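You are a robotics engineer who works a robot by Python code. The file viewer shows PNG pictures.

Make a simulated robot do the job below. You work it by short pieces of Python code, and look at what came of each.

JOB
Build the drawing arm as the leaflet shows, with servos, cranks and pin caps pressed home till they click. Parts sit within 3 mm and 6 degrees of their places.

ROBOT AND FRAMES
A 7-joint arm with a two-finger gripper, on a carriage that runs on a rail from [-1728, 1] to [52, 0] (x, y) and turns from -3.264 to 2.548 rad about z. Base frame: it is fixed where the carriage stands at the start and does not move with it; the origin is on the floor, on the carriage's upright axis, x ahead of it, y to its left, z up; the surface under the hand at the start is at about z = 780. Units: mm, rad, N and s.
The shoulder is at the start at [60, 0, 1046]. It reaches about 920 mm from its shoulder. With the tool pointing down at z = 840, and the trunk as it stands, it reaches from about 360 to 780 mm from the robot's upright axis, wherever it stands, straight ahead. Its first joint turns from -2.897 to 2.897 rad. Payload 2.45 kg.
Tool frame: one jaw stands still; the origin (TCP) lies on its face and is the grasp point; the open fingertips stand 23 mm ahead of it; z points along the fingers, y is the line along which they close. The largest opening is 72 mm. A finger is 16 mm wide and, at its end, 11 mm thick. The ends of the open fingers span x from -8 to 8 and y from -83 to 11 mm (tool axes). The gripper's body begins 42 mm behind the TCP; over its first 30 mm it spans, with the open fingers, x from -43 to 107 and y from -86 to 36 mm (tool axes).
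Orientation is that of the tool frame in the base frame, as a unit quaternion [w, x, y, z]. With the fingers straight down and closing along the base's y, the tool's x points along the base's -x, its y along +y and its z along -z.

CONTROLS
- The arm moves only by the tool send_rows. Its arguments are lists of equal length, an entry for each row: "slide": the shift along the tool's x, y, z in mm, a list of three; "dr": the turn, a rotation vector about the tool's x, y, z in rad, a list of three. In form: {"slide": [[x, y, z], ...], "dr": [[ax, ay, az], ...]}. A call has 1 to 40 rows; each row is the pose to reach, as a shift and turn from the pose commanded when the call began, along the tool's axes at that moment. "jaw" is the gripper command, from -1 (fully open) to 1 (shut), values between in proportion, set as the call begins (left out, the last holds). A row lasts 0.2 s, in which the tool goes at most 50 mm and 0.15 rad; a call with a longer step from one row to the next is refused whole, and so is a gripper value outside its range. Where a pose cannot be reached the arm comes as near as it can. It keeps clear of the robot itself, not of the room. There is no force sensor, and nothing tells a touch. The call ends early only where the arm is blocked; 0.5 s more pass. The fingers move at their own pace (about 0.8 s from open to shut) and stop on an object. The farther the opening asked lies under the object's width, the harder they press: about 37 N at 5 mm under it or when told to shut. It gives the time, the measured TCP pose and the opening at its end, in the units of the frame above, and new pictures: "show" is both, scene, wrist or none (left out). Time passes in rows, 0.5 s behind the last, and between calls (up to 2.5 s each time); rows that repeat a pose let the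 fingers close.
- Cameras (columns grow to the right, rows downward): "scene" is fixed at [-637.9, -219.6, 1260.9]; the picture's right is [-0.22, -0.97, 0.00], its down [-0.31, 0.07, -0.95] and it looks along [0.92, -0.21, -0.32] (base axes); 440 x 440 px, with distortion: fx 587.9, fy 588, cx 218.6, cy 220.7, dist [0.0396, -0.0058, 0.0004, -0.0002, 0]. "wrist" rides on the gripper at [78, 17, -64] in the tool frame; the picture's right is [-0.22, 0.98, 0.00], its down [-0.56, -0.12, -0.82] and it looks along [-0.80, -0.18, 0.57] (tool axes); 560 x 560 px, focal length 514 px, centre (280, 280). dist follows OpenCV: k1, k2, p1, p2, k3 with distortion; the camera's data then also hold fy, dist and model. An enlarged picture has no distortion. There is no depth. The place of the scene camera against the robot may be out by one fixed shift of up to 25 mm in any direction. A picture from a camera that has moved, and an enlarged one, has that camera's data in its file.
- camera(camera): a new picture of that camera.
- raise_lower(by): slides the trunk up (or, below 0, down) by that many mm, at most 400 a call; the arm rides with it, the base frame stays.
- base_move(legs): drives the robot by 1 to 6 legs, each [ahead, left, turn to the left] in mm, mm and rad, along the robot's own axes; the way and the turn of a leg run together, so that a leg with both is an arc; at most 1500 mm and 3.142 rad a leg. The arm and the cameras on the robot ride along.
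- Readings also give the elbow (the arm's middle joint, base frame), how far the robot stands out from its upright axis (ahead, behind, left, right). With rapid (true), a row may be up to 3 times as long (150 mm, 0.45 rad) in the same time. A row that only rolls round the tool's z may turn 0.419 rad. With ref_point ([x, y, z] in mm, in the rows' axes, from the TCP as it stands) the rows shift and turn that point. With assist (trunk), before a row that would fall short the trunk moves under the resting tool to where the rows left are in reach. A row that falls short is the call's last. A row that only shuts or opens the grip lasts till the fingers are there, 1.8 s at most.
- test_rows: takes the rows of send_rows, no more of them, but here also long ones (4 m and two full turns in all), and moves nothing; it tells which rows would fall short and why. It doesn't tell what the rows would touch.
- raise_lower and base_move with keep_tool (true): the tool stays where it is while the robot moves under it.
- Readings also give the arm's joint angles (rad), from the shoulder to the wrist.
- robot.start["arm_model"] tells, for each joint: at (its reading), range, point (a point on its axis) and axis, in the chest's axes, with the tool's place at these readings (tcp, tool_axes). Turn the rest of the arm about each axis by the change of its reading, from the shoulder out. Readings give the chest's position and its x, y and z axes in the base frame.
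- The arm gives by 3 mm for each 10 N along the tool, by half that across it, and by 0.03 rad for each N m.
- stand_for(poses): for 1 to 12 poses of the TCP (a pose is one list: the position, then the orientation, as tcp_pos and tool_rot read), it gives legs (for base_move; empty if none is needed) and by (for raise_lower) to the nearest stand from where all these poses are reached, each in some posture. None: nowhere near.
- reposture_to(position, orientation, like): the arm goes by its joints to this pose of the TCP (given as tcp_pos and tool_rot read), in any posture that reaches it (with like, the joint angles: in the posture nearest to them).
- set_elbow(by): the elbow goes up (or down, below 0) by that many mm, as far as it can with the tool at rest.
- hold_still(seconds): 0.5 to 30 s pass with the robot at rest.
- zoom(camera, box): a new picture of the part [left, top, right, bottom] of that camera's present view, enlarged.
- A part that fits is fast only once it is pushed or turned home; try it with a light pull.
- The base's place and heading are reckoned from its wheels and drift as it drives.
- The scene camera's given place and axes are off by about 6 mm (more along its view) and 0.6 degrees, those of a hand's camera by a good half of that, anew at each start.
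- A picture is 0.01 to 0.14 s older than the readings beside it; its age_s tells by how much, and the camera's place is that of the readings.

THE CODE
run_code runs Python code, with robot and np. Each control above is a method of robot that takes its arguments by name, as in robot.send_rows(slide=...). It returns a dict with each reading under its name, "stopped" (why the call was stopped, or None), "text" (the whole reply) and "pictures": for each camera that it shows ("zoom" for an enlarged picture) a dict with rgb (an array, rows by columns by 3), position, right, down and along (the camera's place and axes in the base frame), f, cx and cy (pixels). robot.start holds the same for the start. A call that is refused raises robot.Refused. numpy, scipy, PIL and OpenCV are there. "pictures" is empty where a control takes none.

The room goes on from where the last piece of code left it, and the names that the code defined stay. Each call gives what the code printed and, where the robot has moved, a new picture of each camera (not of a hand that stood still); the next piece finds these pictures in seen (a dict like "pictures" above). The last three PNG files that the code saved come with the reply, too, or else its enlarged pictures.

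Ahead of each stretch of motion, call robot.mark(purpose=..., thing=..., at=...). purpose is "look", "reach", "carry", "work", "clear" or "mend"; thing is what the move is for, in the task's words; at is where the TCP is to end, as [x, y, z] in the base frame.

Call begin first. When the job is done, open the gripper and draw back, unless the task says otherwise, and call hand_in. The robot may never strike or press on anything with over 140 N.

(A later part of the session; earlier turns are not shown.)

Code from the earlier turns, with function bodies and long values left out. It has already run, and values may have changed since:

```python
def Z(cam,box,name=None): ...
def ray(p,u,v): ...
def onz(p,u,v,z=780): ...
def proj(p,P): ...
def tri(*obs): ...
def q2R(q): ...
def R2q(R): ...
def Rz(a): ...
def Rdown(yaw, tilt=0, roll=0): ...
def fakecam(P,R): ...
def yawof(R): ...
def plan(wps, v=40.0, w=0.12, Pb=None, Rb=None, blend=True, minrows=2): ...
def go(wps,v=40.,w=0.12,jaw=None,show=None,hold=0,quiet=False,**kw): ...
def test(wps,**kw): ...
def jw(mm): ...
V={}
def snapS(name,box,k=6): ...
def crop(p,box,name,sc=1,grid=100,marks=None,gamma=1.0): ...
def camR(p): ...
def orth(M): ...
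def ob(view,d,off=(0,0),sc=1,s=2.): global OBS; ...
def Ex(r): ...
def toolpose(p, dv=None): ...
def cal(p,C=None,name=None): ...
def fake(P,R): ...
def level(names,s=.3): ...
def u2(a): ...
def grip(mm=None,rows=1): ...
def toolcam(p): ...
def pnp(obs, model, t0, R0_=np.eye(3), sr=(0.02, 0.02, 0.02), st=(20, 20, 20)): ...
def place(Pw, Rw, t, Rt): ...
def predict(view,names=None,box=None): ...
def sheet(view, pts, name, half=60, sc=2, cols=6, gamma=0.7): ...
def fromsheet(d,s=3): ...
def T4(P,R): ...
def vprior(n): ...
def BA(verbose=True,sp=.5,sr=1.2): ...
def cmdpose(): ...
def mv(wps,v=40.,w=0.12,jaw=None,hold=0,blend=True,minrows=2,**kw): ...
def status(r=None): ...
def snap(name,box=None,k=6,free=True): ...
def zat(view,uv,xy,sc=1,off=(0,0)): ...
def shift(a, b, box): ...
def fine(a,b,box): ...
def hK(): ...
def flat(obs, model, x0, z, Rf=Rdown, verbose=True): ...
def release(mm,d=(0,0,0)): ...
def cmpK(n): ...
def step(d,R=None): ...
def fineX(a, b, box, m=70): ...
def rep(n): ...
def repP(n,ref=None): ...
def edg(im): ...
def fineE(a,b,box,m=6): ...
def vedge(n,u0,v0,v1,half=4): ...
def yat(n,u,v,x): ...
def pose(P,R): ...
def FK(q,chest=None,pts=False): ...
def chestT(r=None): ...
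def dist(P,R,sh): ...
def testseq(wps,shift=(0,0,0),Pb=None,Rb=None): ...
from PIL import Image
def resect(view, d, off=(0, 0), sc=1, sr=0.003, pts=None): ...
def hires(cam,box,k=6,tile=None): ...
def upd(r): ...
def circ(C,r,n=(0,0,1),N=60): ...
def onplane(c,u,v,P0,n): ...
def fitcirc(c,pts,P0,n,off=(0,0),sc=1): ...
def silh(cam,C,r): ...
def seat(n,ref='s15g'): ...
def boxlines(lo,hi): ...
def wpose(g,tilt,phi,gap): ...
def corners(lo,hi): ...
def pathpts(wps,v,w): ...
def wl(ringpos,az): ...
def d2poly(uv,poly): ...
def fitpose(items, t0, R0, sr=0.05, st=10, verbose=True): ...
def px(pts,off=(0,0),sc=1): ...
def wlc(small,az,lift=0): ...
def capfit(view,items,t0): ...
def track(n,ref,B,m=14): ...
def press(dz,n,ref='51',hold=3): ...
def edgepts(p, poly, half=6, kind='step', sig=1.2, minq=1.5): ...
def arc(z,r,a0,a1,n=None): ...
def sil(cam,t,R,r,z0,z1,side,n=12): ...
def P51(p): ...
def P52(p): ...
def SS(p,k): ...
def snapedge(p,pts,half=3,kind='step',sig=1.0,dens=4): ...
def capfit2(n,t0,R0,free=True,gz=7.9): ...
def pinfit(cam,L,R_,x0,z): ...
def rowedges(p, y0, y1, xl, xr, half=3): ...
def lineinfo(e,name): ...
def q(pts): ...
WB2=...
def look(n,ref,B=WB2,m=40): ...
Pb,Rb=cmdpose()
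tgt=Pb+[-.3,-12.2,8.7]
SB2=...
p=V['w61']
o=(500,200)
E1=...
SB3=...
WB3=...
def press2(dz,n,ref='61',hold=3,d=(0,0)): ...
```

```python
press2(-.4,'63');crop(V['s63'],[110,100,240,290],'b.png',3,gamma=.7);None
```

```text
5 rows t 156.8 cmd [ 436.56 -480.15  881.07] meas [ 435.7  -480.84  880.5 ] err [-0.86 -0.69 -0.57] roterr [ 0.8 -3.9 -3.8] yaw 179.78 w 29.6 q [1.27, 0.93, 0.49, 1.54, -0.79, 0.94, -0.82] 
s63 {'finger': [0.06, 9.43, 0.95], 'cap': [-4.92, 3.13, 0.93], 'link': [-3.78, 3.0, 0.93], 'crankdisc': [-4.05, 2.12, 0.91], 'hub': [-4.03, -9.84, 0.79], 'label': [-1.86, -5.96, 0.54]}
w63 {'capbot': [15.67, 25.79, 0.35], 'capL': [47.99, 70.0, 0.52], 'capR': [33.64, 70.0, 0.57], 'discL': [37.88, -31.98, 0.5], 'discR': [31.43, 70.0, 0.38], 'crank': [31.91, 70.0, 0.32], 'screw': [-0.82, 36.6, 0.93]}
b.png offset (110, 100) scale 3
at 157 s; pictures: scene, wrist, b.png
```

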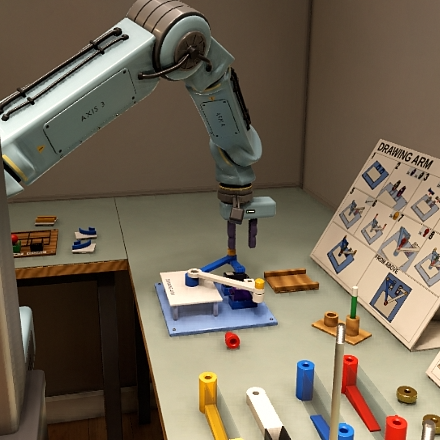

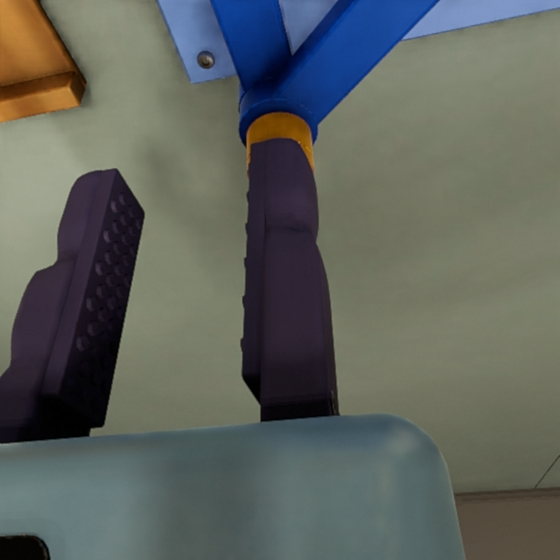

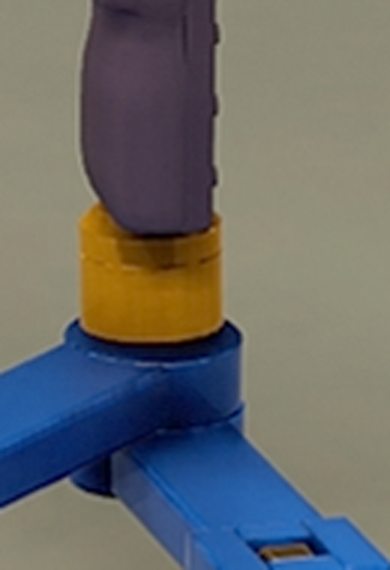

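```python
a=crop(V['w62'],[700,300,1400,1100],None,.85,gamma=.65);b=crop(V['w63'],[700,300,1400,1100],None,.85,gamma=.65);Image.fromarray(np.hstack([a,b])).save('a.png')
a=crop(V['s62'],[90,130,270,380],None,3.3,gamma=.65);b=crop(V['s63'],[90,130,270,380],None,3.3,gamma=.65);Image.fromarray(np.hstack([a,b])).save('b.png')
```

```text
None offset (700, 300) scale 0.85
None offset (700, 300) scale 0.85
None offset (90, 130) scale 3.3
None offset (90, 130) scale 3.3
at 157 s; pictures: a.png, b.png
```

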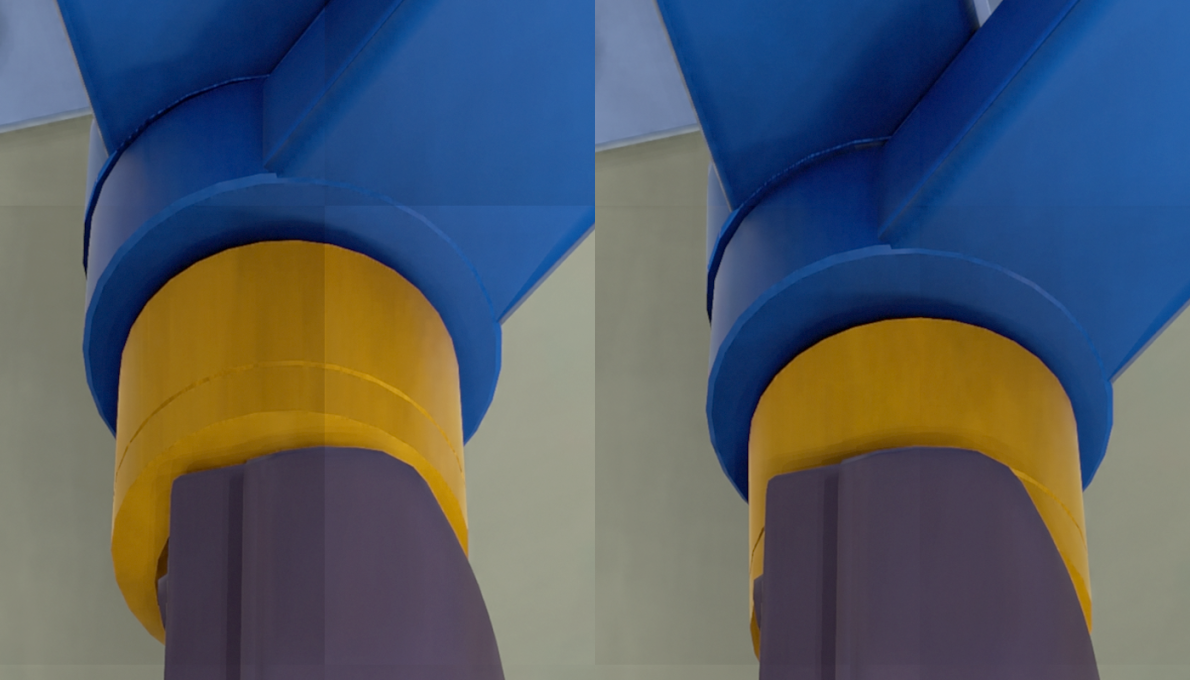

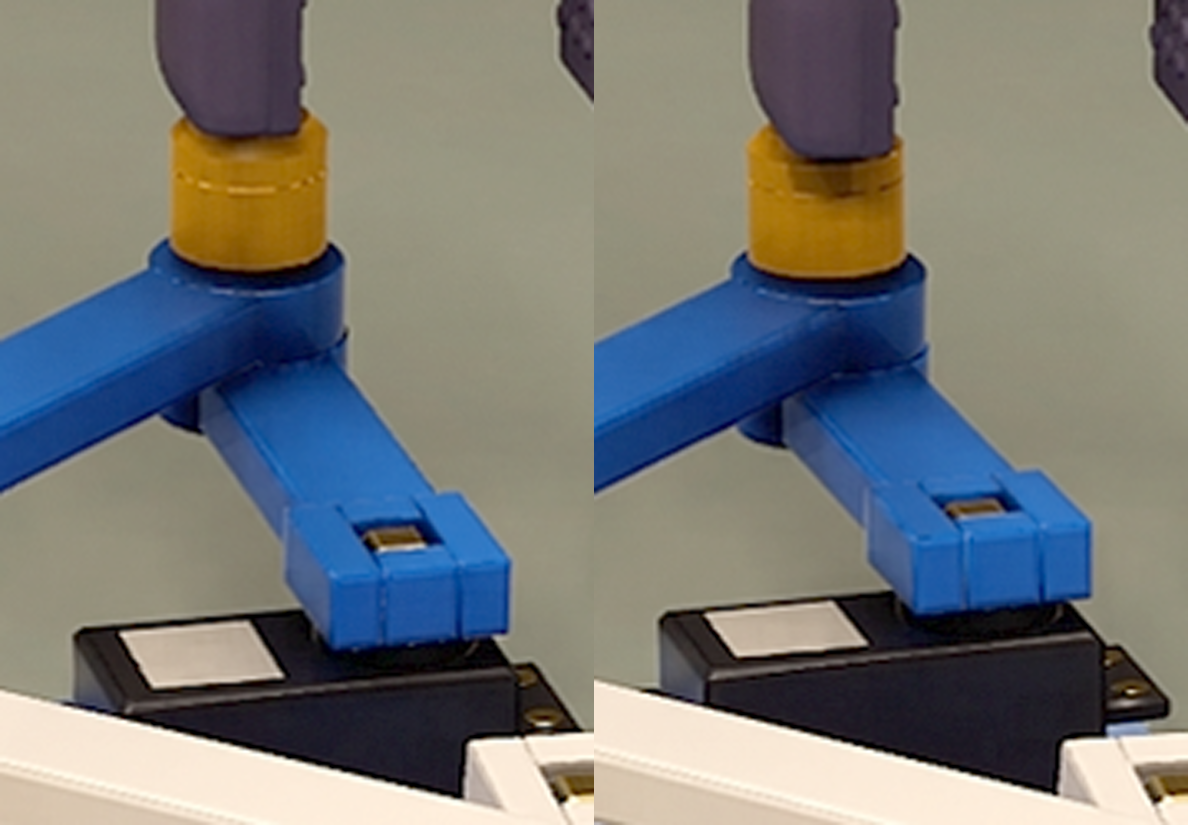

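```python
cs=cal('s63');o=(90,130)
B0=px([(119,633),(247,620),(285,679),(152,688),(327,573),(510,559),(286,507),(460,493),(250,271)],o,3.3)
B1=px([(u-594,v) for u,v in[(701,612),(834,601),(867,645),(732,657),(915,543),(1090,526),(869,485),(1039,471),(829,278)]],o,3.3)
X=np.array([onz(cs,*b,z) for b,z in zip(B0,[824.2]*4+[835]*4+[845.2])]);O=np.array([381.7,-468,788.2])
tt,RR=fitpose([(cs,x-O,b,.5) for x,b in zip(X,B1)],O,np.eye(3),sr=.1,st=1.2)
topw=tt+RR@(np.array([436.45,-476.6,859.0])-O);print('cap top',topw)
c=cal('w63');p=V['w63'];o=(700,300)
def q(pts): return px([(u-595,v) for u,v in pts],o,.85)
E1=dict(capbot=snapedge(p,q([(760,405),(800,355),(860,326),(920,318),(985,330),(1040,365),(1070,410)]),4,'step',1.2,8),L=snapedge(p,q([(749,440),(750,600)]),4,'step',1.2,8),R=snapedge(p,q([(1078,440),(1090,590)]),4,'step',1.2,8))
c2=cal('w62')
ct=toolcam('w63');R0k=c['R'].T@RR;t0k=c['R'].T@(topw-c['P']);print('prior tool',t0k)
tk,Rk=t0k,R0k
for it in range(2):
    sL,sR=sorted([sil(ct,tk,Rk,7.96,-20,10,s_,2) for s_ in(1,-1)],key=lambda M:proj(ct,M@Rk.T+tk)[0,0])
    tk,Rk=fitpose([(ct,circ([0,0,-13.7],7.96),E1['capbot'],1.5),(ct,sL,E1['L'],1.5),(ct,sR,E1['R'],1.5)],tk,Rk,sr=.01,st=2,verbose=False)
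print('cap top in tool',tk,'axis world',c['R']@Rk[:,2]*1e3,RR[:,2]*1e3)
```

```text
t [ 382.39 -467.57  789.51] rot deg [0.35 4.55 0.13] sd [1.13 0.37 0.48] [0.32 0.25 0.25] 
res/s [ 0.8  0.2 -2.5 -0.3  0.7  1.6  2.1 -0.4 -4.  -2.6  0.4 -0.3 -1.1  0.8  1.   1.3  0.2 -0.7]
cap top [ 442.59 -476.46  855.69]
prior tool [-6.77  4.42 24.83]
cap top in tool [-5.82  4.6  24.76] axis world [ 95.75  10.21 995.35] [ 79.26  -6.   996.84]
at 157 s; pictures: none, as the robot has not moved
```

```python
Pb,Rb=cmdpose()
Rt=Ex([0,np.radians(5.3),0]);top=c['P']+c['R']@tk
Rn=Rt@c['R'];Pn=top-Rn@[0,4.0,24.]
P1=Pb+(Pn-c['P']);R1=Rt@Rb;print(P1-Pb)
robot.mark(purpose='work',thing='second yellow pin cap',at=[float(x) for x in P1+4*R1[:,2]])
r=mv([(P1-1.3*R1[:,2],R1),(P1+.9*R1[:,2],R1)],v=2,w=.04,hold=3)
snap('w64',[100,0,400,280],free=False);snapS('s64',[205,220,278,293])
track('s64','s63',SB3,14)
a=crop(V['w62'],[700,300,1400,1100],None,.85,gamma=.65);b=crop(V['w64'],[700,300,1400,1100],None,.85,gamma=.65);Image.fromarray(np.hstack([a,b])).save('a.png')
a=crop(V['s63'],[90,130,270,380],None,3.3,gamma=.65);b=crop(V['s64'],[90,130,270,380],None,3.3,gamma=.65);Image.fromarray(np.hstack([a,b])).save('b.png')
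track('w64','w62',WB3,70)
```

```text
[ 8.04  0.58 -0.83]
12 rows t 159.3 cmd [ 444.52 -479.57  879.34] meas [ 444.35 -479.32  878.85] err [-0.16  0.24 -0.5 ] roterr [ 0.7 -0.7 -5.2] yaw 179.71 w 29.6 q [1.2, 0.95, 0.44, 1.47, -0.83, 1.06, -0.83] 
s64 {'finger': [-8.34, -3.71, 0.93], 'cap': [-0.01, -0.08, 0.97], 'link': [-0.01, -0.07, 0.96], 'crankdisc': [0.08, -0.26, 0.98], 'hub': [0.02, -0.04, 1.0], 'label': [0.03, -0.01, 1.0]}
None offset (700, 300) scale 0.85
None offset (700, 300) scale 0.85
None offset (90, 130) scale 3.3
None offset (90, 130) scale 3.3
w64 {'capbot': [-18.97, 2.28, 0.97], 'capL': [-19.24, 13.27, 0.85], 'capR': [-18.88, 4.63, 0.91], 'discL': [-26.38, -2.02, 0.55], 'discR': [-24.28, 8.65, 0.82], 'crank': [-17.86, 4.25, 0.68], 'screw': [-24.97, 54.37, 0.76]}
at 159 s; pictures: scene, wrist, a.png, b.png
```

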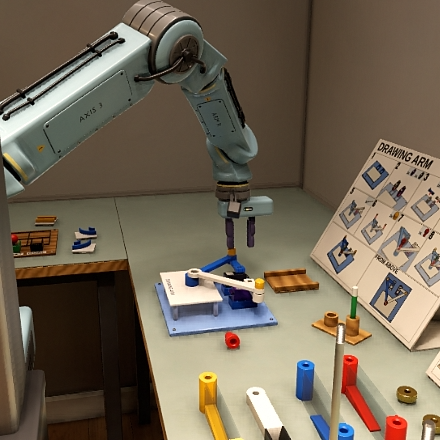

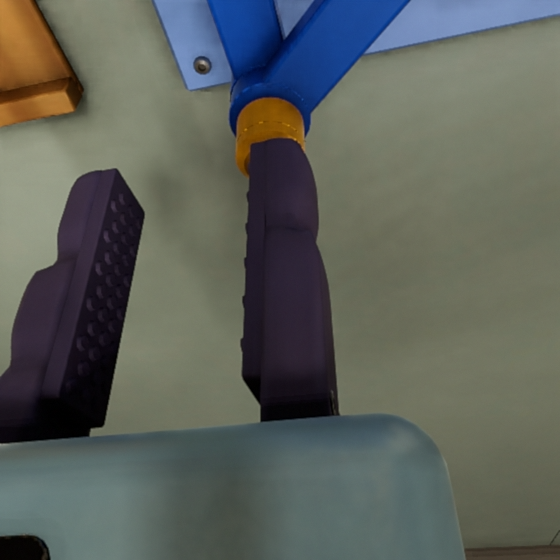

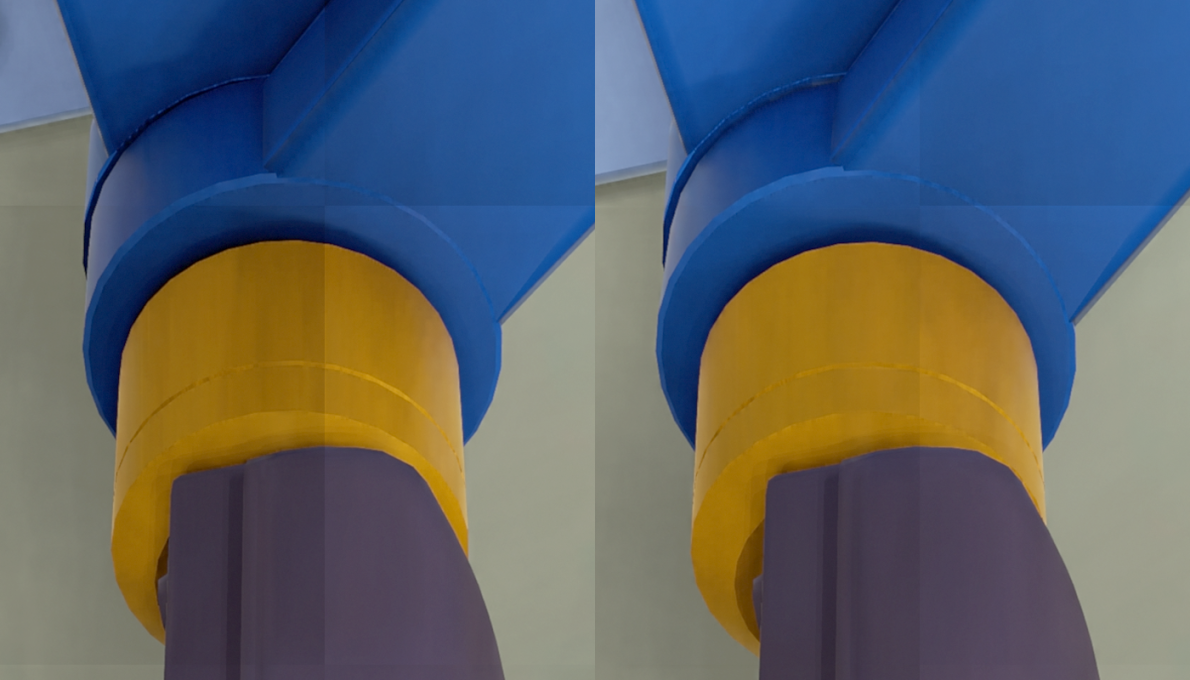

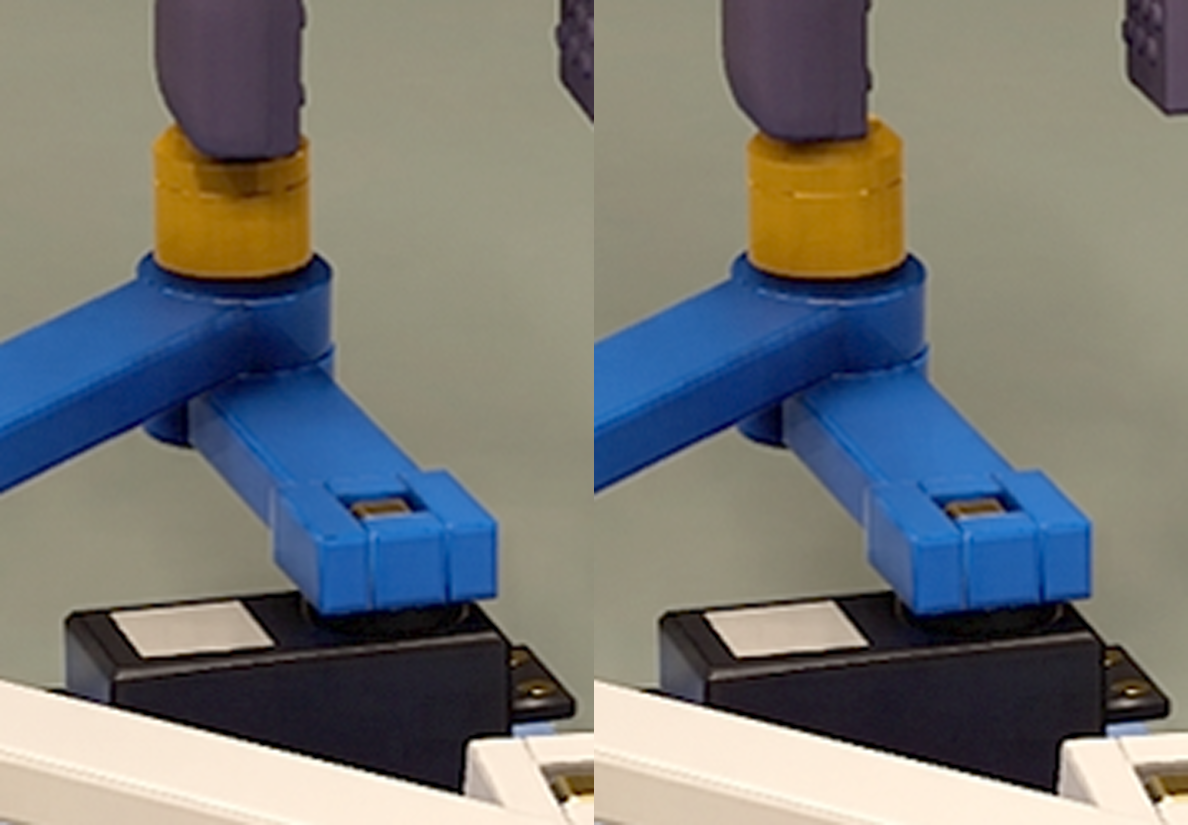

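```python
WB4={'capbot':[865,565,1185,655],'capL':[800,720,845,920],'capR':[1200,700,1245,860],'discL':[762,620,812,810],'discR':[1232,620,1282,810],'crank':[770,360,1000,580],'screw':[550,325,680,460]}
SB4={'finger':[126,130,178,168],'cap':[134,186,190,216],'link':[130,218,196,250],'crankdisc':[176,230,198,254],'hub':[176,268,246,318],'label':[120,311,146,336]}
def press3(dz,n,ref='64',hold=3):
    Pb,Rb=cmdpose();r=mv([(Pb+dz*Rb[:,2],Rb)],v=1.2,hold=hold,minrows=1)
    snap('w'+n,[100,0,400,280],free=False);snapS('s'+n,[205,220,278,293])
    track('s'+n,'s'+ref,SB4,14);track('w'+n,'w'+ref,WB4,70)
    a=crop(V['w'+ref],[700,300,1400,1100],None,.7,gamma=.65);b=crop(V['w'+n],[700,300,1400,1100],None,.7,gamma=.65);Image.fromarray(np.hstack([a,b])).save('a.png')
press3(2.4,'65')
```

```text
7 rows t 160.8 cmd [ 444.3  -479.57  876.95] meas [ 443.97 -479.64  877.56] err [-0.33 -0.08  0.6 ] roterr [ 2.8 -1.4 -6.4] yaw 179.65 w 29.6 q [1.2, 0.95, 0.44, 1.47, -0.83, 1.06, -0.83] 
s65 {'finger': [-0.39, 4.91, 0.93], 'cap': [-0.35, 4.09, 0.96], 'link': [-0.4, 3.05, 0.94], 'crankdisc': [-0.31, 3.21, 0.96], 'hub': [-0.42, 0.01, 0.94], 'label': [-0.36, -0.06, 0.84]}
w65 {'capbot': [-0.66, 1.01, 0.99], 'capL': [-1.2, 4.93, 0.95], 'capR': [0.09, 7.29, 0.95], 'discL': [-0.18, 9.63, 0.97], 'discR': [-0.86, 10.4, 0.98], 'crank': [-0.73, 9.99, 0.83], 'screw': [-7.39, 5.36, 0.91]}
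None offset (700, 300) scale 0.7
None offset (700, 300) scale 0.7
at 161 s; pictures: scene, wrist, a.png
```

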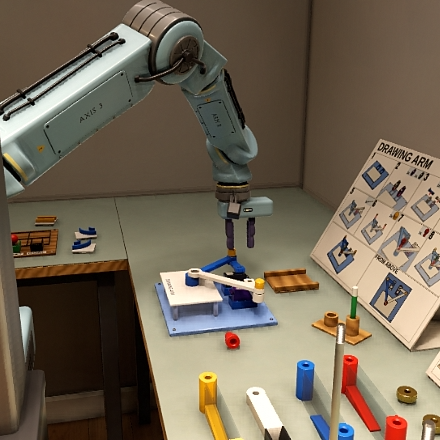

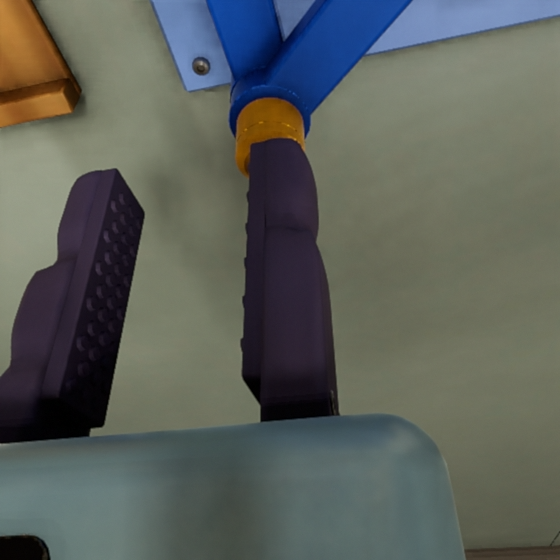

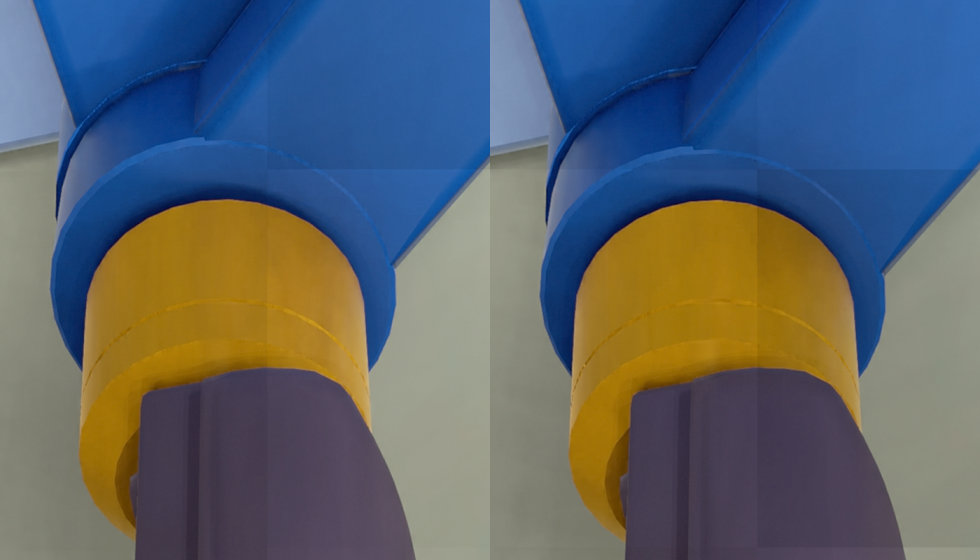

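```python
press3(1.4,'66')
```

```text
6 rows t 162.1 cmd [ 444.17 -479.57  875.56] meas [ 443.88 -479.52  877.12] err [-0.29  0.04  1.56] roterr [ 2.1 -3.1 -6.6] yaw 179.64 w 29.6 q [1.2, 0.95, 0.44, 1.47, -0.83, 1.05, -0.82] 
s66 {'finger': [-0.89, 5.45, 0.98], 'cap': [-0.49, 5.39, 0.93], 'link': [-0.58, 3.97, 0.92], 'crankdisc': [-0.56, 3.81, 0.94], 'hub': [-0.91, 0.38, 0.93], 'label': [-0.82, 0.26, 0.82]}
w66 {'capbot': [-1.69, 2.19, 0.98], 'capL': [-2.58, 9.58, 0.91], 'capR': [-0.87, 11.1, 0.92], 'discL': [-1.54, 13.17, 0.94], 'discR': [-2.7, 16.15, 0.96], 'crank': [-1.04, 12.92, 0.82], 'screw': [-9.66, 8.54, 0.91]}
None offset (700, 300) scale 0.7
None offset (700, 300) scale 0.7
at 162 s; pictures: scene, wrist, a.png
```

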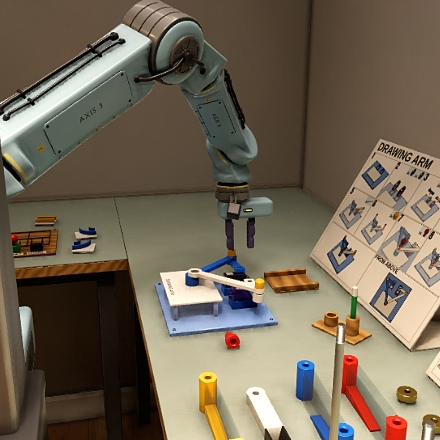

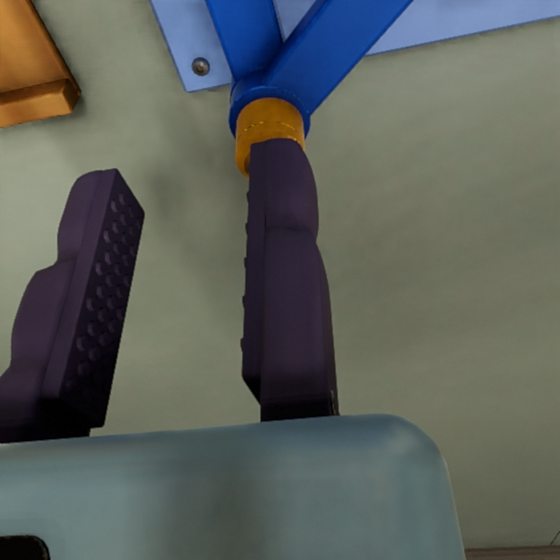

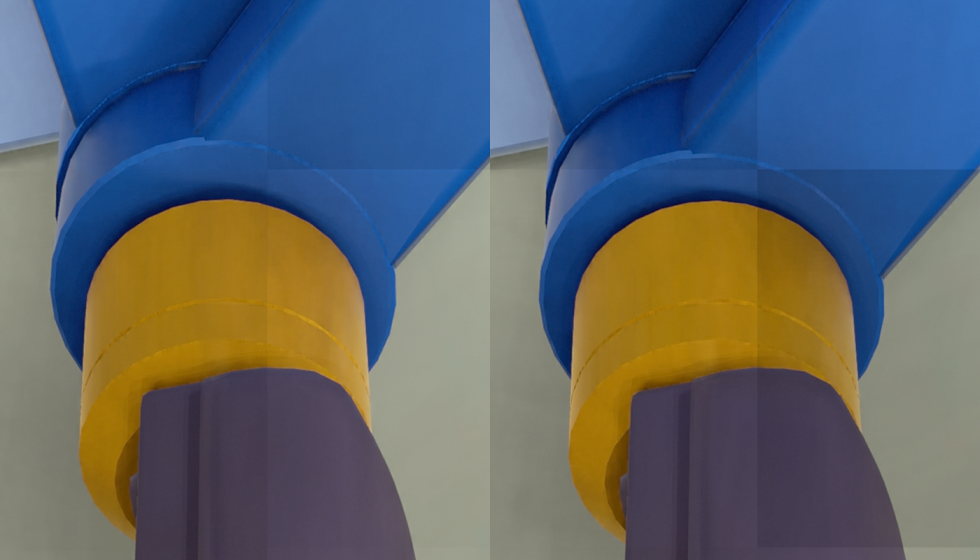

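```python
press3(1.4,'67')
```

```text
6 rows t 163.4 cmd [ 444.04 -479.57  874.16] meas [ 445.42 -478.89  876.03] err [1.38 0.67 1.86] roterr [-0.8 -4.  -5.5] yaw 179.68 w 29.6 q [1.2, 0.96, 0.44, 1.47, -0.83, 1.05, -0.82] 
s67 {'finger': [-1.29, 8.03, 0.95], 'cap': [-0.77, 7.43, 0.94], 'link': [-0.89, 5.7, 0.9], 'crankdisc': [-0.84, 5.52, 0.95], 'hub': [-1.13, 1.01, 0.93], 'label': [-0.97, 0.84, 0.78]}
w67 {'capbot': [-2.73, 3.21, 0.98], 'capL': [-3.82, 11.05, 0.92], 'capR': [-1.96, 13.38, 0.91], 'discL': [-2.83, 14.97, 0.96], 'discR': [-3.73, 18.25, 0.97], 'crank': [-2.21, 13.97, 0.79], 'screw': [-14.77, 11.24, 0.86]}
None offset (700, 300) scale 0.7
None offset (700, 300) scale 0.7
at 163 s; pictures: scene, wrist, a.png
```

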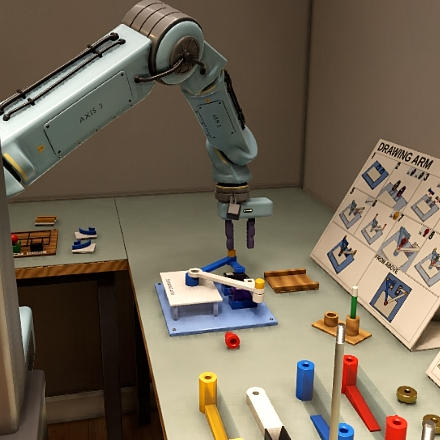

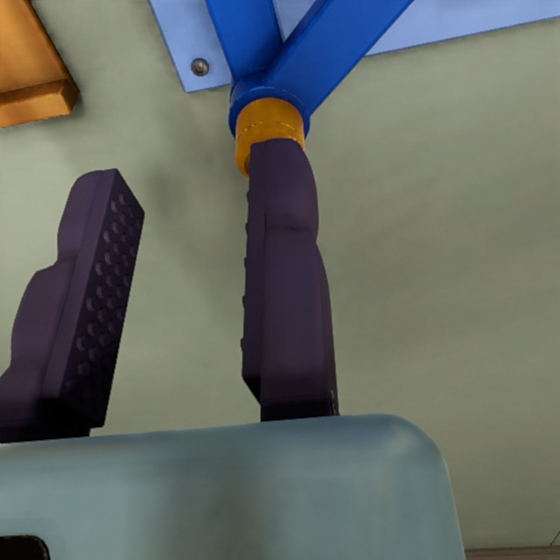

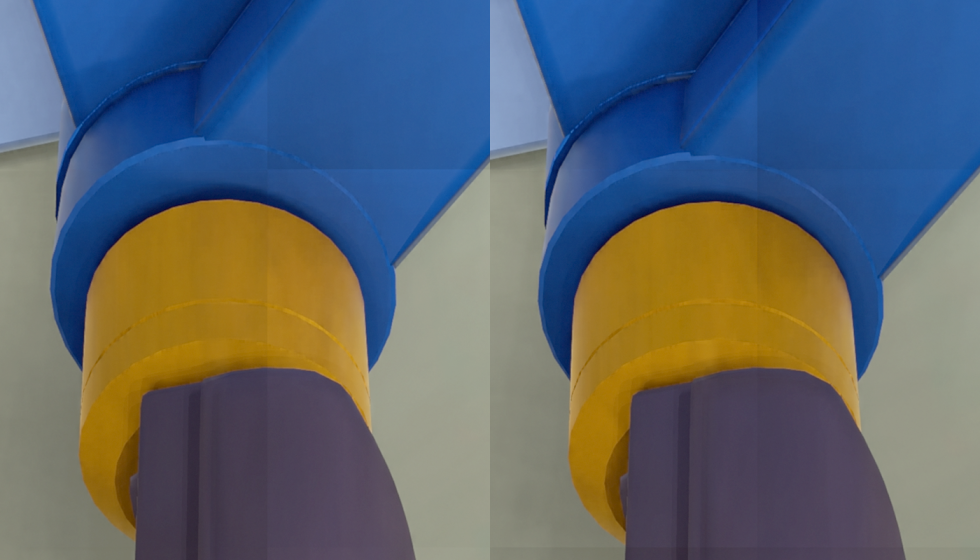

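```python
press3(1.6,'68')
```

```text
6 rows t 164.7 cmd [ 443.89 -479.57  872.57] meas [ 445.05 -479.84  875.75] err [ 1.16 -0.27  3.18] roterr [ 0.3 -3.6 -6.5] yaw 179.63 w 29.6 q [1.2, 0.96, 0.44, 1.47, -0.83, 1.05, -0.82] 
s68 {'finger': [-0.01, 9.01, 0.99], 'cap': [0.07, 8.63, 0.94], 'link': [-0.37, 6.56, 0.89], 'crankdisc': [-0.27, 6.53, 0.92], 'hub': [-0.89, 0.96, 0.91], 'label': [-1.09, 0.26, 0.77]}
w68 {'capbot': [-1.13, 3.81, 0.98], 'capL': [-1.66, 7.64, 0.94], 'capR': [0.17, 18.13, 0.88], 'discL': [1.91, 15.58, 0.95], 'discR': [1.29, 19.05, 0.96], 'crank': [2.7, 12.67, 0.79], 'screw': [-9.28, 10.73, 0.83]}
None offset (700, 300) scale 0.7
None offset (700, 300) scale 0.7
at 165 s; pictures: scene, wrist, a.png
```

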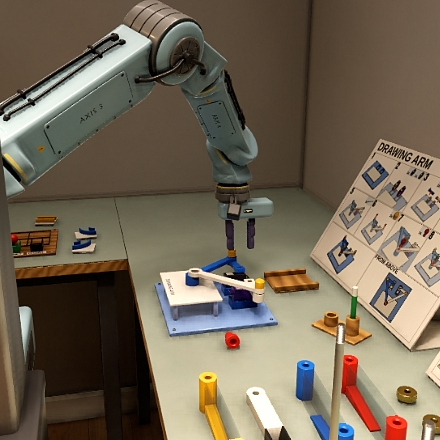

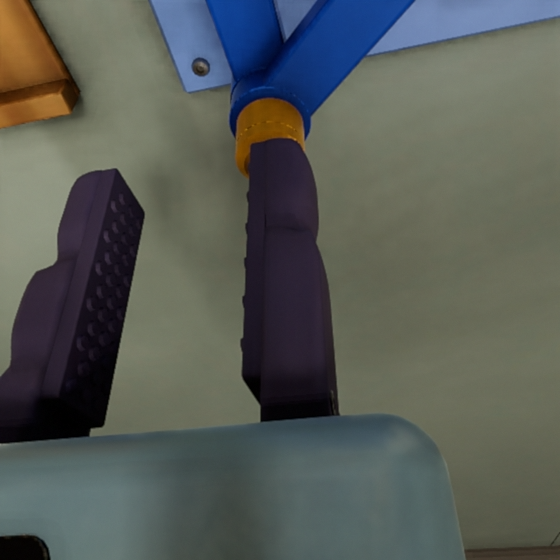

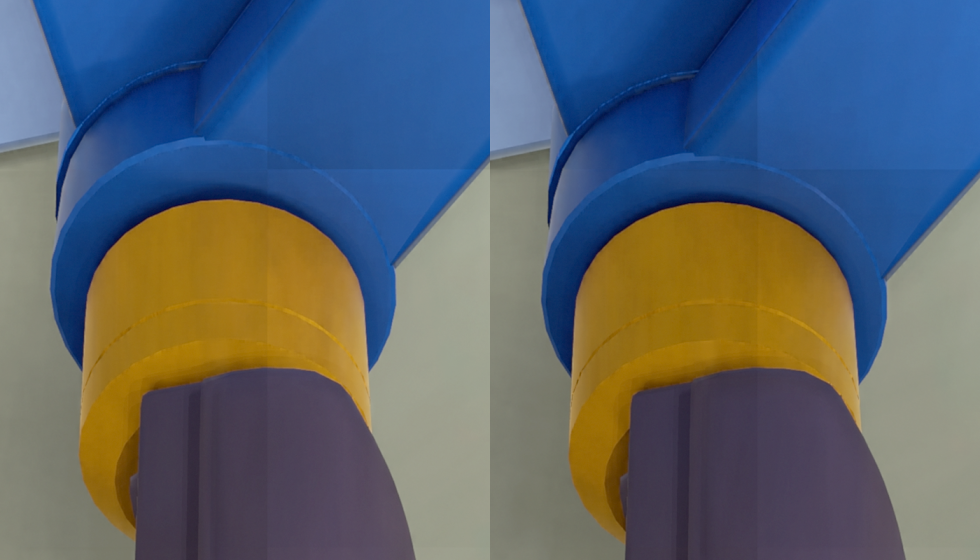

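```python
press3(-6.6,'69')
```

```text
10 rows t 166.8 cmd [ 444.5  -479.57  879.14] meas [ 443.82 -478.88  878.24] err [-0.68  0.69 -0.9 ] roterr [ 4.4 -0.  -6.2] yaw 179.67 w 29.6 q [1.19, 0.95, 0.43, 1.47, -0.83, 1.06, -0.83] 
s69 {'finger': [0.01, 1.78, 0.99], 'cap': [1.05, 1.59, 0.95], 'link': [1.28, 1.56, 0.88], 'crankdisc': [0.95, 2.1, 0.95], 'hub': [0.55, 2.02, 0.96], 'label': [0.37, 1.24, 0.89]}
w69 {'capbot': [-8.02, 4.02, 0.99], 'capL': [-8.23, 16.37, 0.85], 'capR': [-8.39, -2.69, 0.84], 'discL': [-16.02, 5.38, 0.99], 'discR': [-16.76, 10.09, 0.77], 'crank': [-4.93, 3.73, 0.57], 'screw': [-0.92, 8.83, 0.98]}
None offset (700, 300) scale 0.7
None offset (700, 300) scale 0.7
at 167 s; pictures: scene, wrist, a.png
```

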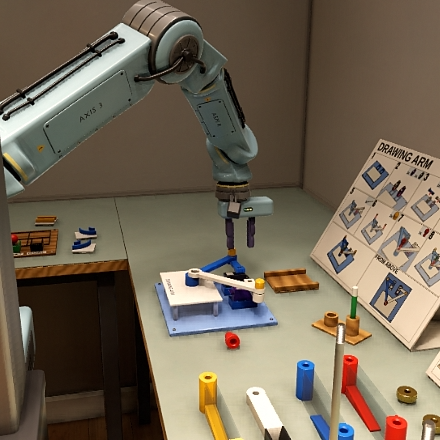

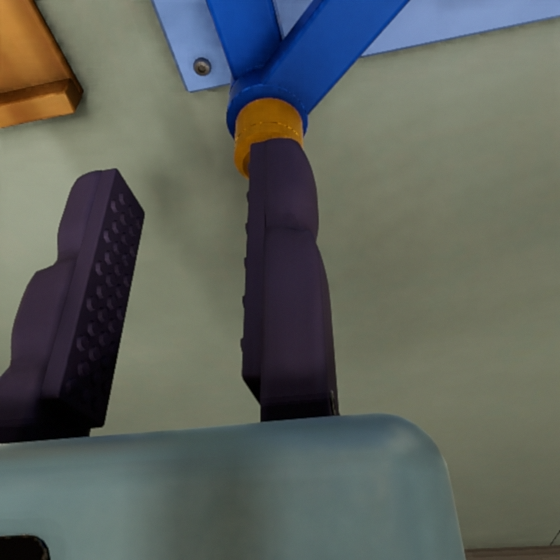

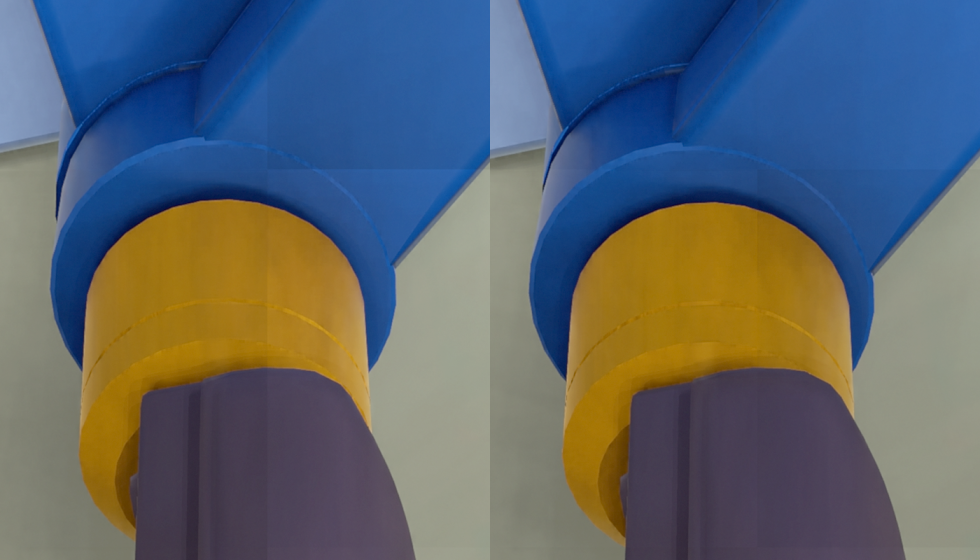

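```python
ims=[crop(V[n],[730,240,900,720],None,1.6,gamma=.55) for n in('w61','w62','w64','w69')];Image.fromarray(np.hstack(ims)).save('a.png')
```

```text
None offset (730, 240) scale 1.6
None offset (730, 240) scale 1.6
None offset (730, 240) scale 1.6
None offset (730, 240) scale 1.6
at 167 s; pictures: a.png
```

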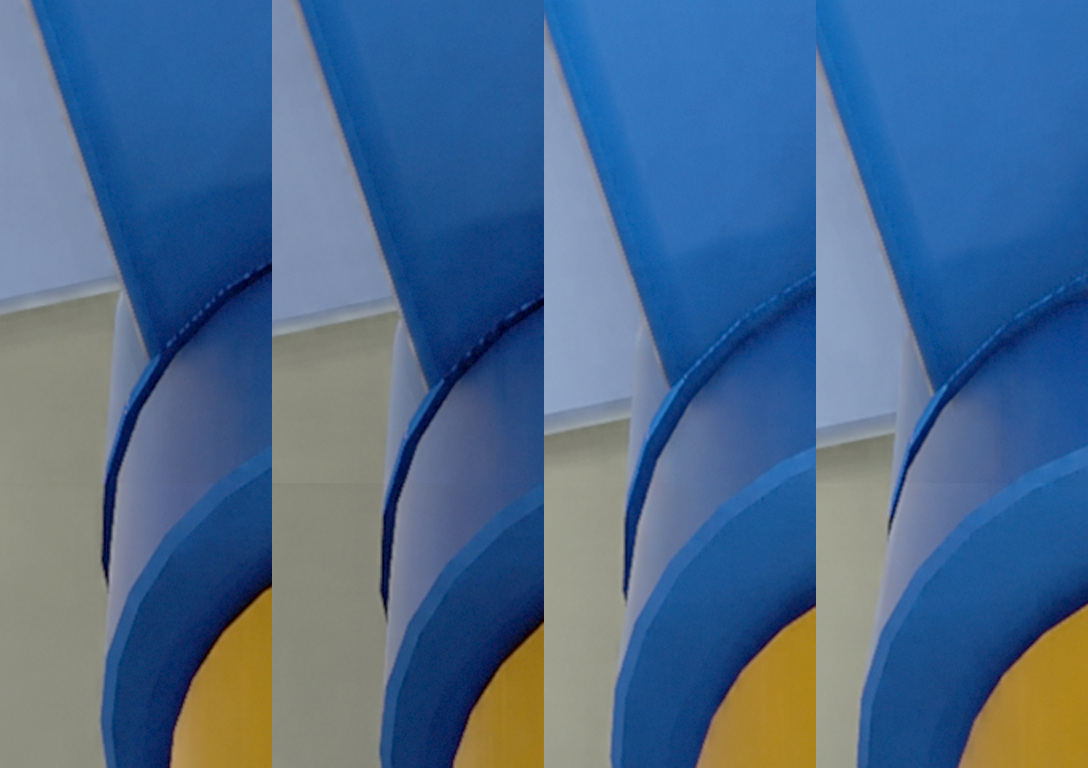

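```python
def crankrel(view,edge,corner,capE=None,pin=None,Rw=np.eye(3)):
    # work in the crank's axes (Rw); returns y of cap/pin minus y of the bar's left edge at the disc
    c=cal(view);p=V[view];n=Rw[:,2]
    if capE is not None:
        E_=[(c,circ([0,0,-13.7],7.96),snapedge(p,capE[0],4,'step',1.2,8),1.5),(c,circ([0,0,-2],7.96),snapedge(p,capE[1],4,'step',1.2,8),1.5)]
        t0=onplane(c,*np.mean(capE[1],0),c['P']+c['R']@[0,0,capE[2]],n)
        tk,Rk=fitpose(E_,t0,Rw,sr=.02,st=30,verbose=False);ref=tk+Rk@[0,0,-10];z0=tk-n*24.2;extra=np.degrees(Rw.T@Rk[:,2])[:2]
    else: ref=pin;z0=np.array([0,0,835.2]);extra=''
    e=snapedge(p,edge,3,'step',1.2,8);X=np.array([onplane(c,*u,z0-.5*n,n) for u in e]);L=(X-ref)@Rw
    a=np.polyfit(L[:,0],L[:,1],1);Cn=(onplane(c,*corner,z0-.4*n,n)-ref)@Rw
    print(view,'edge y at x=-10: %.2f slope %.3f'%(np.polyval(a,-10),a[0]),'corner',Cn,'tilt',extra)
crankrel('w57',px([(160,10),(195,95),(220,160)],(950,300)),(950+231,300+180),pin=np.array([436.26,-476.37,848]))
def A(pts,k=0,o=(700,300),sc=.85): return px([(u-k,v) for u,v in pts],o,sc)
cb61=px([(350,465),(395,412),(460,376),(540,364),(620,380),(685,420),(722,475)],(500,200));bv61=px([(345,660),(385,612),(450,577),(530,563),(620,575),(690,615),(730,680)],(500,200))
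ed=lambda pts,k:px([(u-272*k,v) for u,v in pts],(730,240),1.6)
crankrel('w59',px([(50,20),(85,110),(112,178)],(350,400),.8),tuple(px((125,195),(350,400),.8)),capE=(px([(138,365),(175,323),(230,299),(290,292),(350,303),(405,334),(435,362)],(350,400),.8),px([(112,545),(150,500),(200,475),(265,466),(330,477),(390,503),(425,535)],(350,400),.8),16))
crankrel('w61',ed([(50,55),(85,160),(118,265)],0),ed([(151,360)],0)[0],capE=(cb61,bv61,25))
crankrel('w62',ed([(318,50),(358,175),(393,285)],1),ed([(428,390)],1)[0],capE=(cb61+[5.9,18.7],bv61+[6,20],24))
crankrel('w64',ed([(557,60),(598,180),(635,292)],2),ed([(670,387)],2)[0],capE=(cb61+[-13,21],bv61+[-13.5,22],24),Rw=Ex([0,np.radians(5),0]))
crankrel('w69',ed([(823,70),(862,185),(900,300)],3),ed([(934,393)],3)[0],capE=(cb61+[-21,25],bv61+[-22,26],24),Rw=Ex([0,np.radians(5),0]))
```

```text
w57 edge y at x=-10: -7.11 slope 0.003 corner [ -6.86  -7.08 -13.2 ] tilt 
w59 edge y at x=-10: -10.06 slope 0.014 corner [ 19.52  -9.66 -16.6 ] tilt [-32.54  11.04]
w61 edge y at x=-10: -7.37 slope 0.008 corner [ -6.73  -7.28 -14.6 ] tilt [0.02 0.02]
w62 edge y at x=-10: -7.41 slope 0.008 corner [ -6.66  -7.37 -14.6 ] tilt [-0.23  0.25]
w64 edge y at x=-10: -7.50 slope 0.011 corner [ -7.03  -7.44 -14.6 ] tilt [ 0.86 -0.02]
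w69 edge y at x=-10: -7.25 slope 0.010 corner [ -6.96  -7.19 -14.6 ] tilt [ 0.13 -0.1 ]
at 167 s; pictures: none, as the robot has not moved
```

```python
Pb,Rb=cmdpose();ex,ey,ez=Rb.T
r=mv([(Pb-2.2*ez+1.5*ey,Rb),(Pb-1.5*ez+9.5*ey,Rb),(Pb+2.5*ez+12.4*ey,Rb),(Pb+7.3*ez+12.4*ey,Rb)],v=5,hold=2)
snap('w70',[100,0,400,280]);snapS('s70',[205,220,278,293]);track('s70','s69',SB4,14)
a=crop(V['w59'],[350,400,1100,1400],None,.8,gamma=.65);b=crop(V['w70'],[350,400,1100,1400],None,.8,gamma=.65);Image.fromarray(np.hstack([a,b])).save('a.png')
track('w70','w59',WB2,60)
```

```text
9 rows t 168.7 cmd [ 443.82 -467.17  871.87] meas [ 442.82 -467.53  872.02] err [-1.   -0.37  0.14] roterr [ 1.7  1.3 -6.4] yaw 179.64 w 29.6 q [1.18, 0.94, 0.43, 1.52, -0.83, 1.02, -0.78] 
s70 {'finger': [6.4, -6.1, 0.35], 'cap': [2.08, -1.29, 0.78], 'link': [1.11, -1.12, 0.87], 'crankdisc': [1.21, -1.7, 0.92], 'hub': [1.6, -0.95, 0.96], 'label': [1.3, -1.99, 0.97]}
None offset (350, 400) scale 0.8
None offset (350, 400) scale 0.8
w70 {'captop': [-36.48, -3.4, 0.96], 'capbev': [-43.4, -4.11, 0.64], 'capbot': [-36.64, -1.56, 0.95], 'disc': [-34.13, -1.98, 0.68], 'linkedge': [0.0, -58.97, 0.61], 'crank': [-39.04, -10.93, 0.92], 'screw': [-43.05, -17.93, 0.54]}
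at 169 s; pictures: scene, wrist, a.png
```

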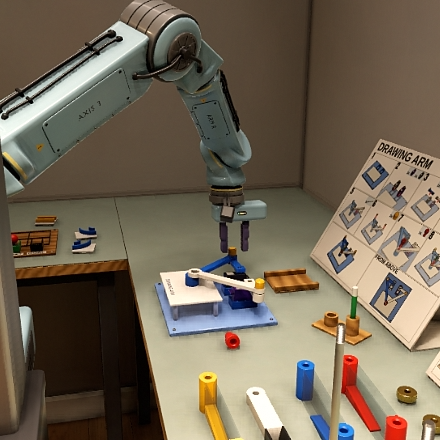

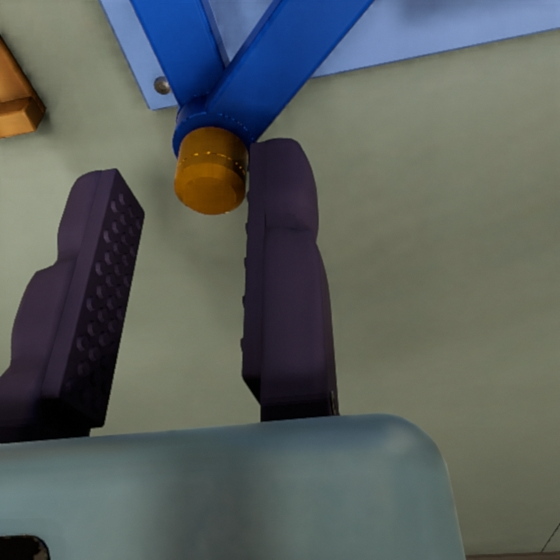

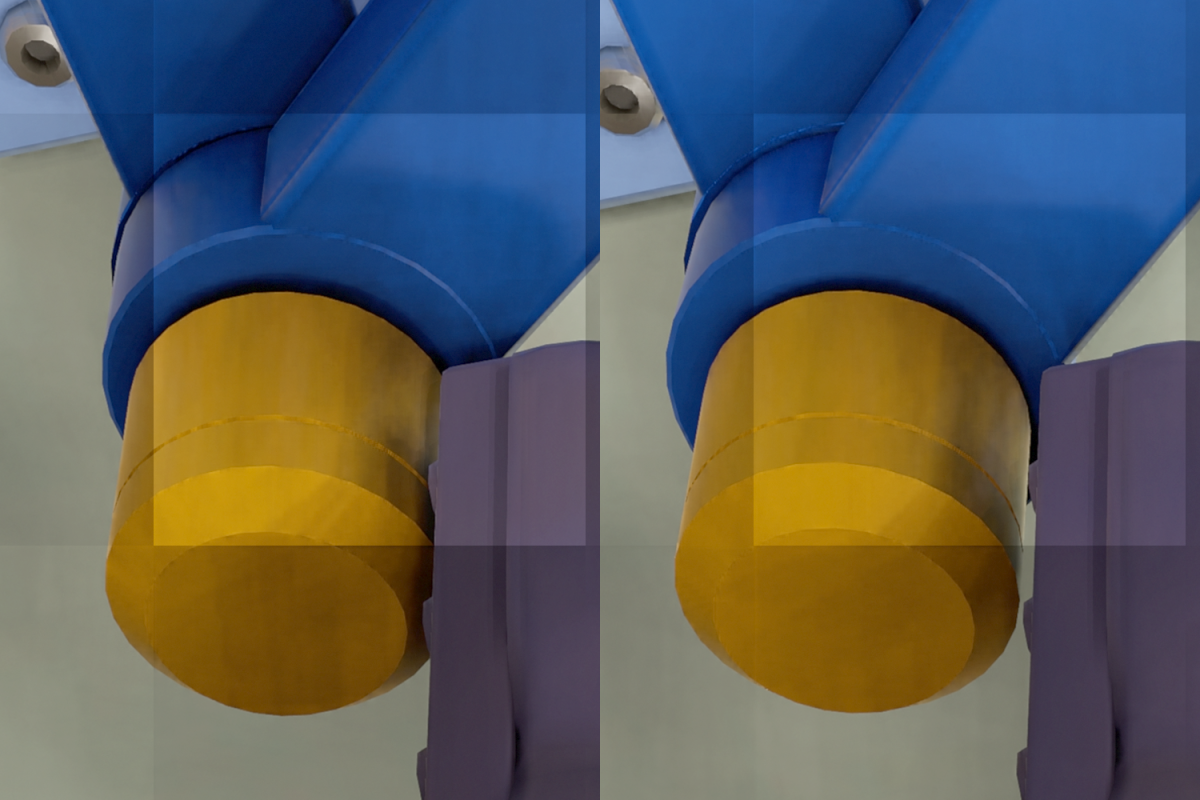

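```python
r=grip(17.7,rows=2)
snap('w71',[100,0,400,280],free=False);snapS('s71',[205,220,278,293])
WB5={'captop':[620,1180,800,1310],'capbev':[540,960,800,1030],'capbot':[570,750,830,810],'corner':[455,600,500,660],'edge':[410,440,500,600],'redge':[720,400,770,470],'screw':[355,470,420,580]}
track('w71','w70',WB5,40);track('s71','s70',SB4,8)
a=crop(V['w70'],[350,400,1100,1400],None,.8,gamma=.65);b=crop(V['w71'],[350,400,1100,1400],None,.8,gamma=.65);Image.fromarray(np.hstack([a,b])).save('a.png')
```

```text
t 169.5 cmd [ 443.82 -467.17  871.87] meas [ 442.82 -467.53  872.02] err [-1.   -0.36  0.14] roterr [ 1.8  1.3 -6.4] yaw 179.65 w 17.6 q [1.18, 0.94, 0.43, 1.52, -0.83, 1.02, -0.78] 
w71 {'captop': [10.6, -5.07, 0.98], 'capbev': [13.74, -6.97, 0.83], 'capbot': [10.23, -6.07, 0.98], 'corner': [3.8, -4.77, 0.82], 'edge': [3.14, -6.23, 0.95], 'redge': [4.15, -5.85, 0.96], 'screw': [0.04, -0.64, 0.74]}
s71 {'finger': [-0.01, 0.16, 0.99], 'cap': [-0.95, 0.54, 0.89], 'link': [-0.26, 0.12, 0.95], 'crankdisc': [-0.5, 0.41, 0.92], 'hub': [-0.49, 0.04, 0.97], 'label': [-0.56, 0.13, 0.93]}
None offset (350, 400) scale 0.8
None offset (350, 400) scale 0.8
at 170 s; pictures: scene, wrist, a.png
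```

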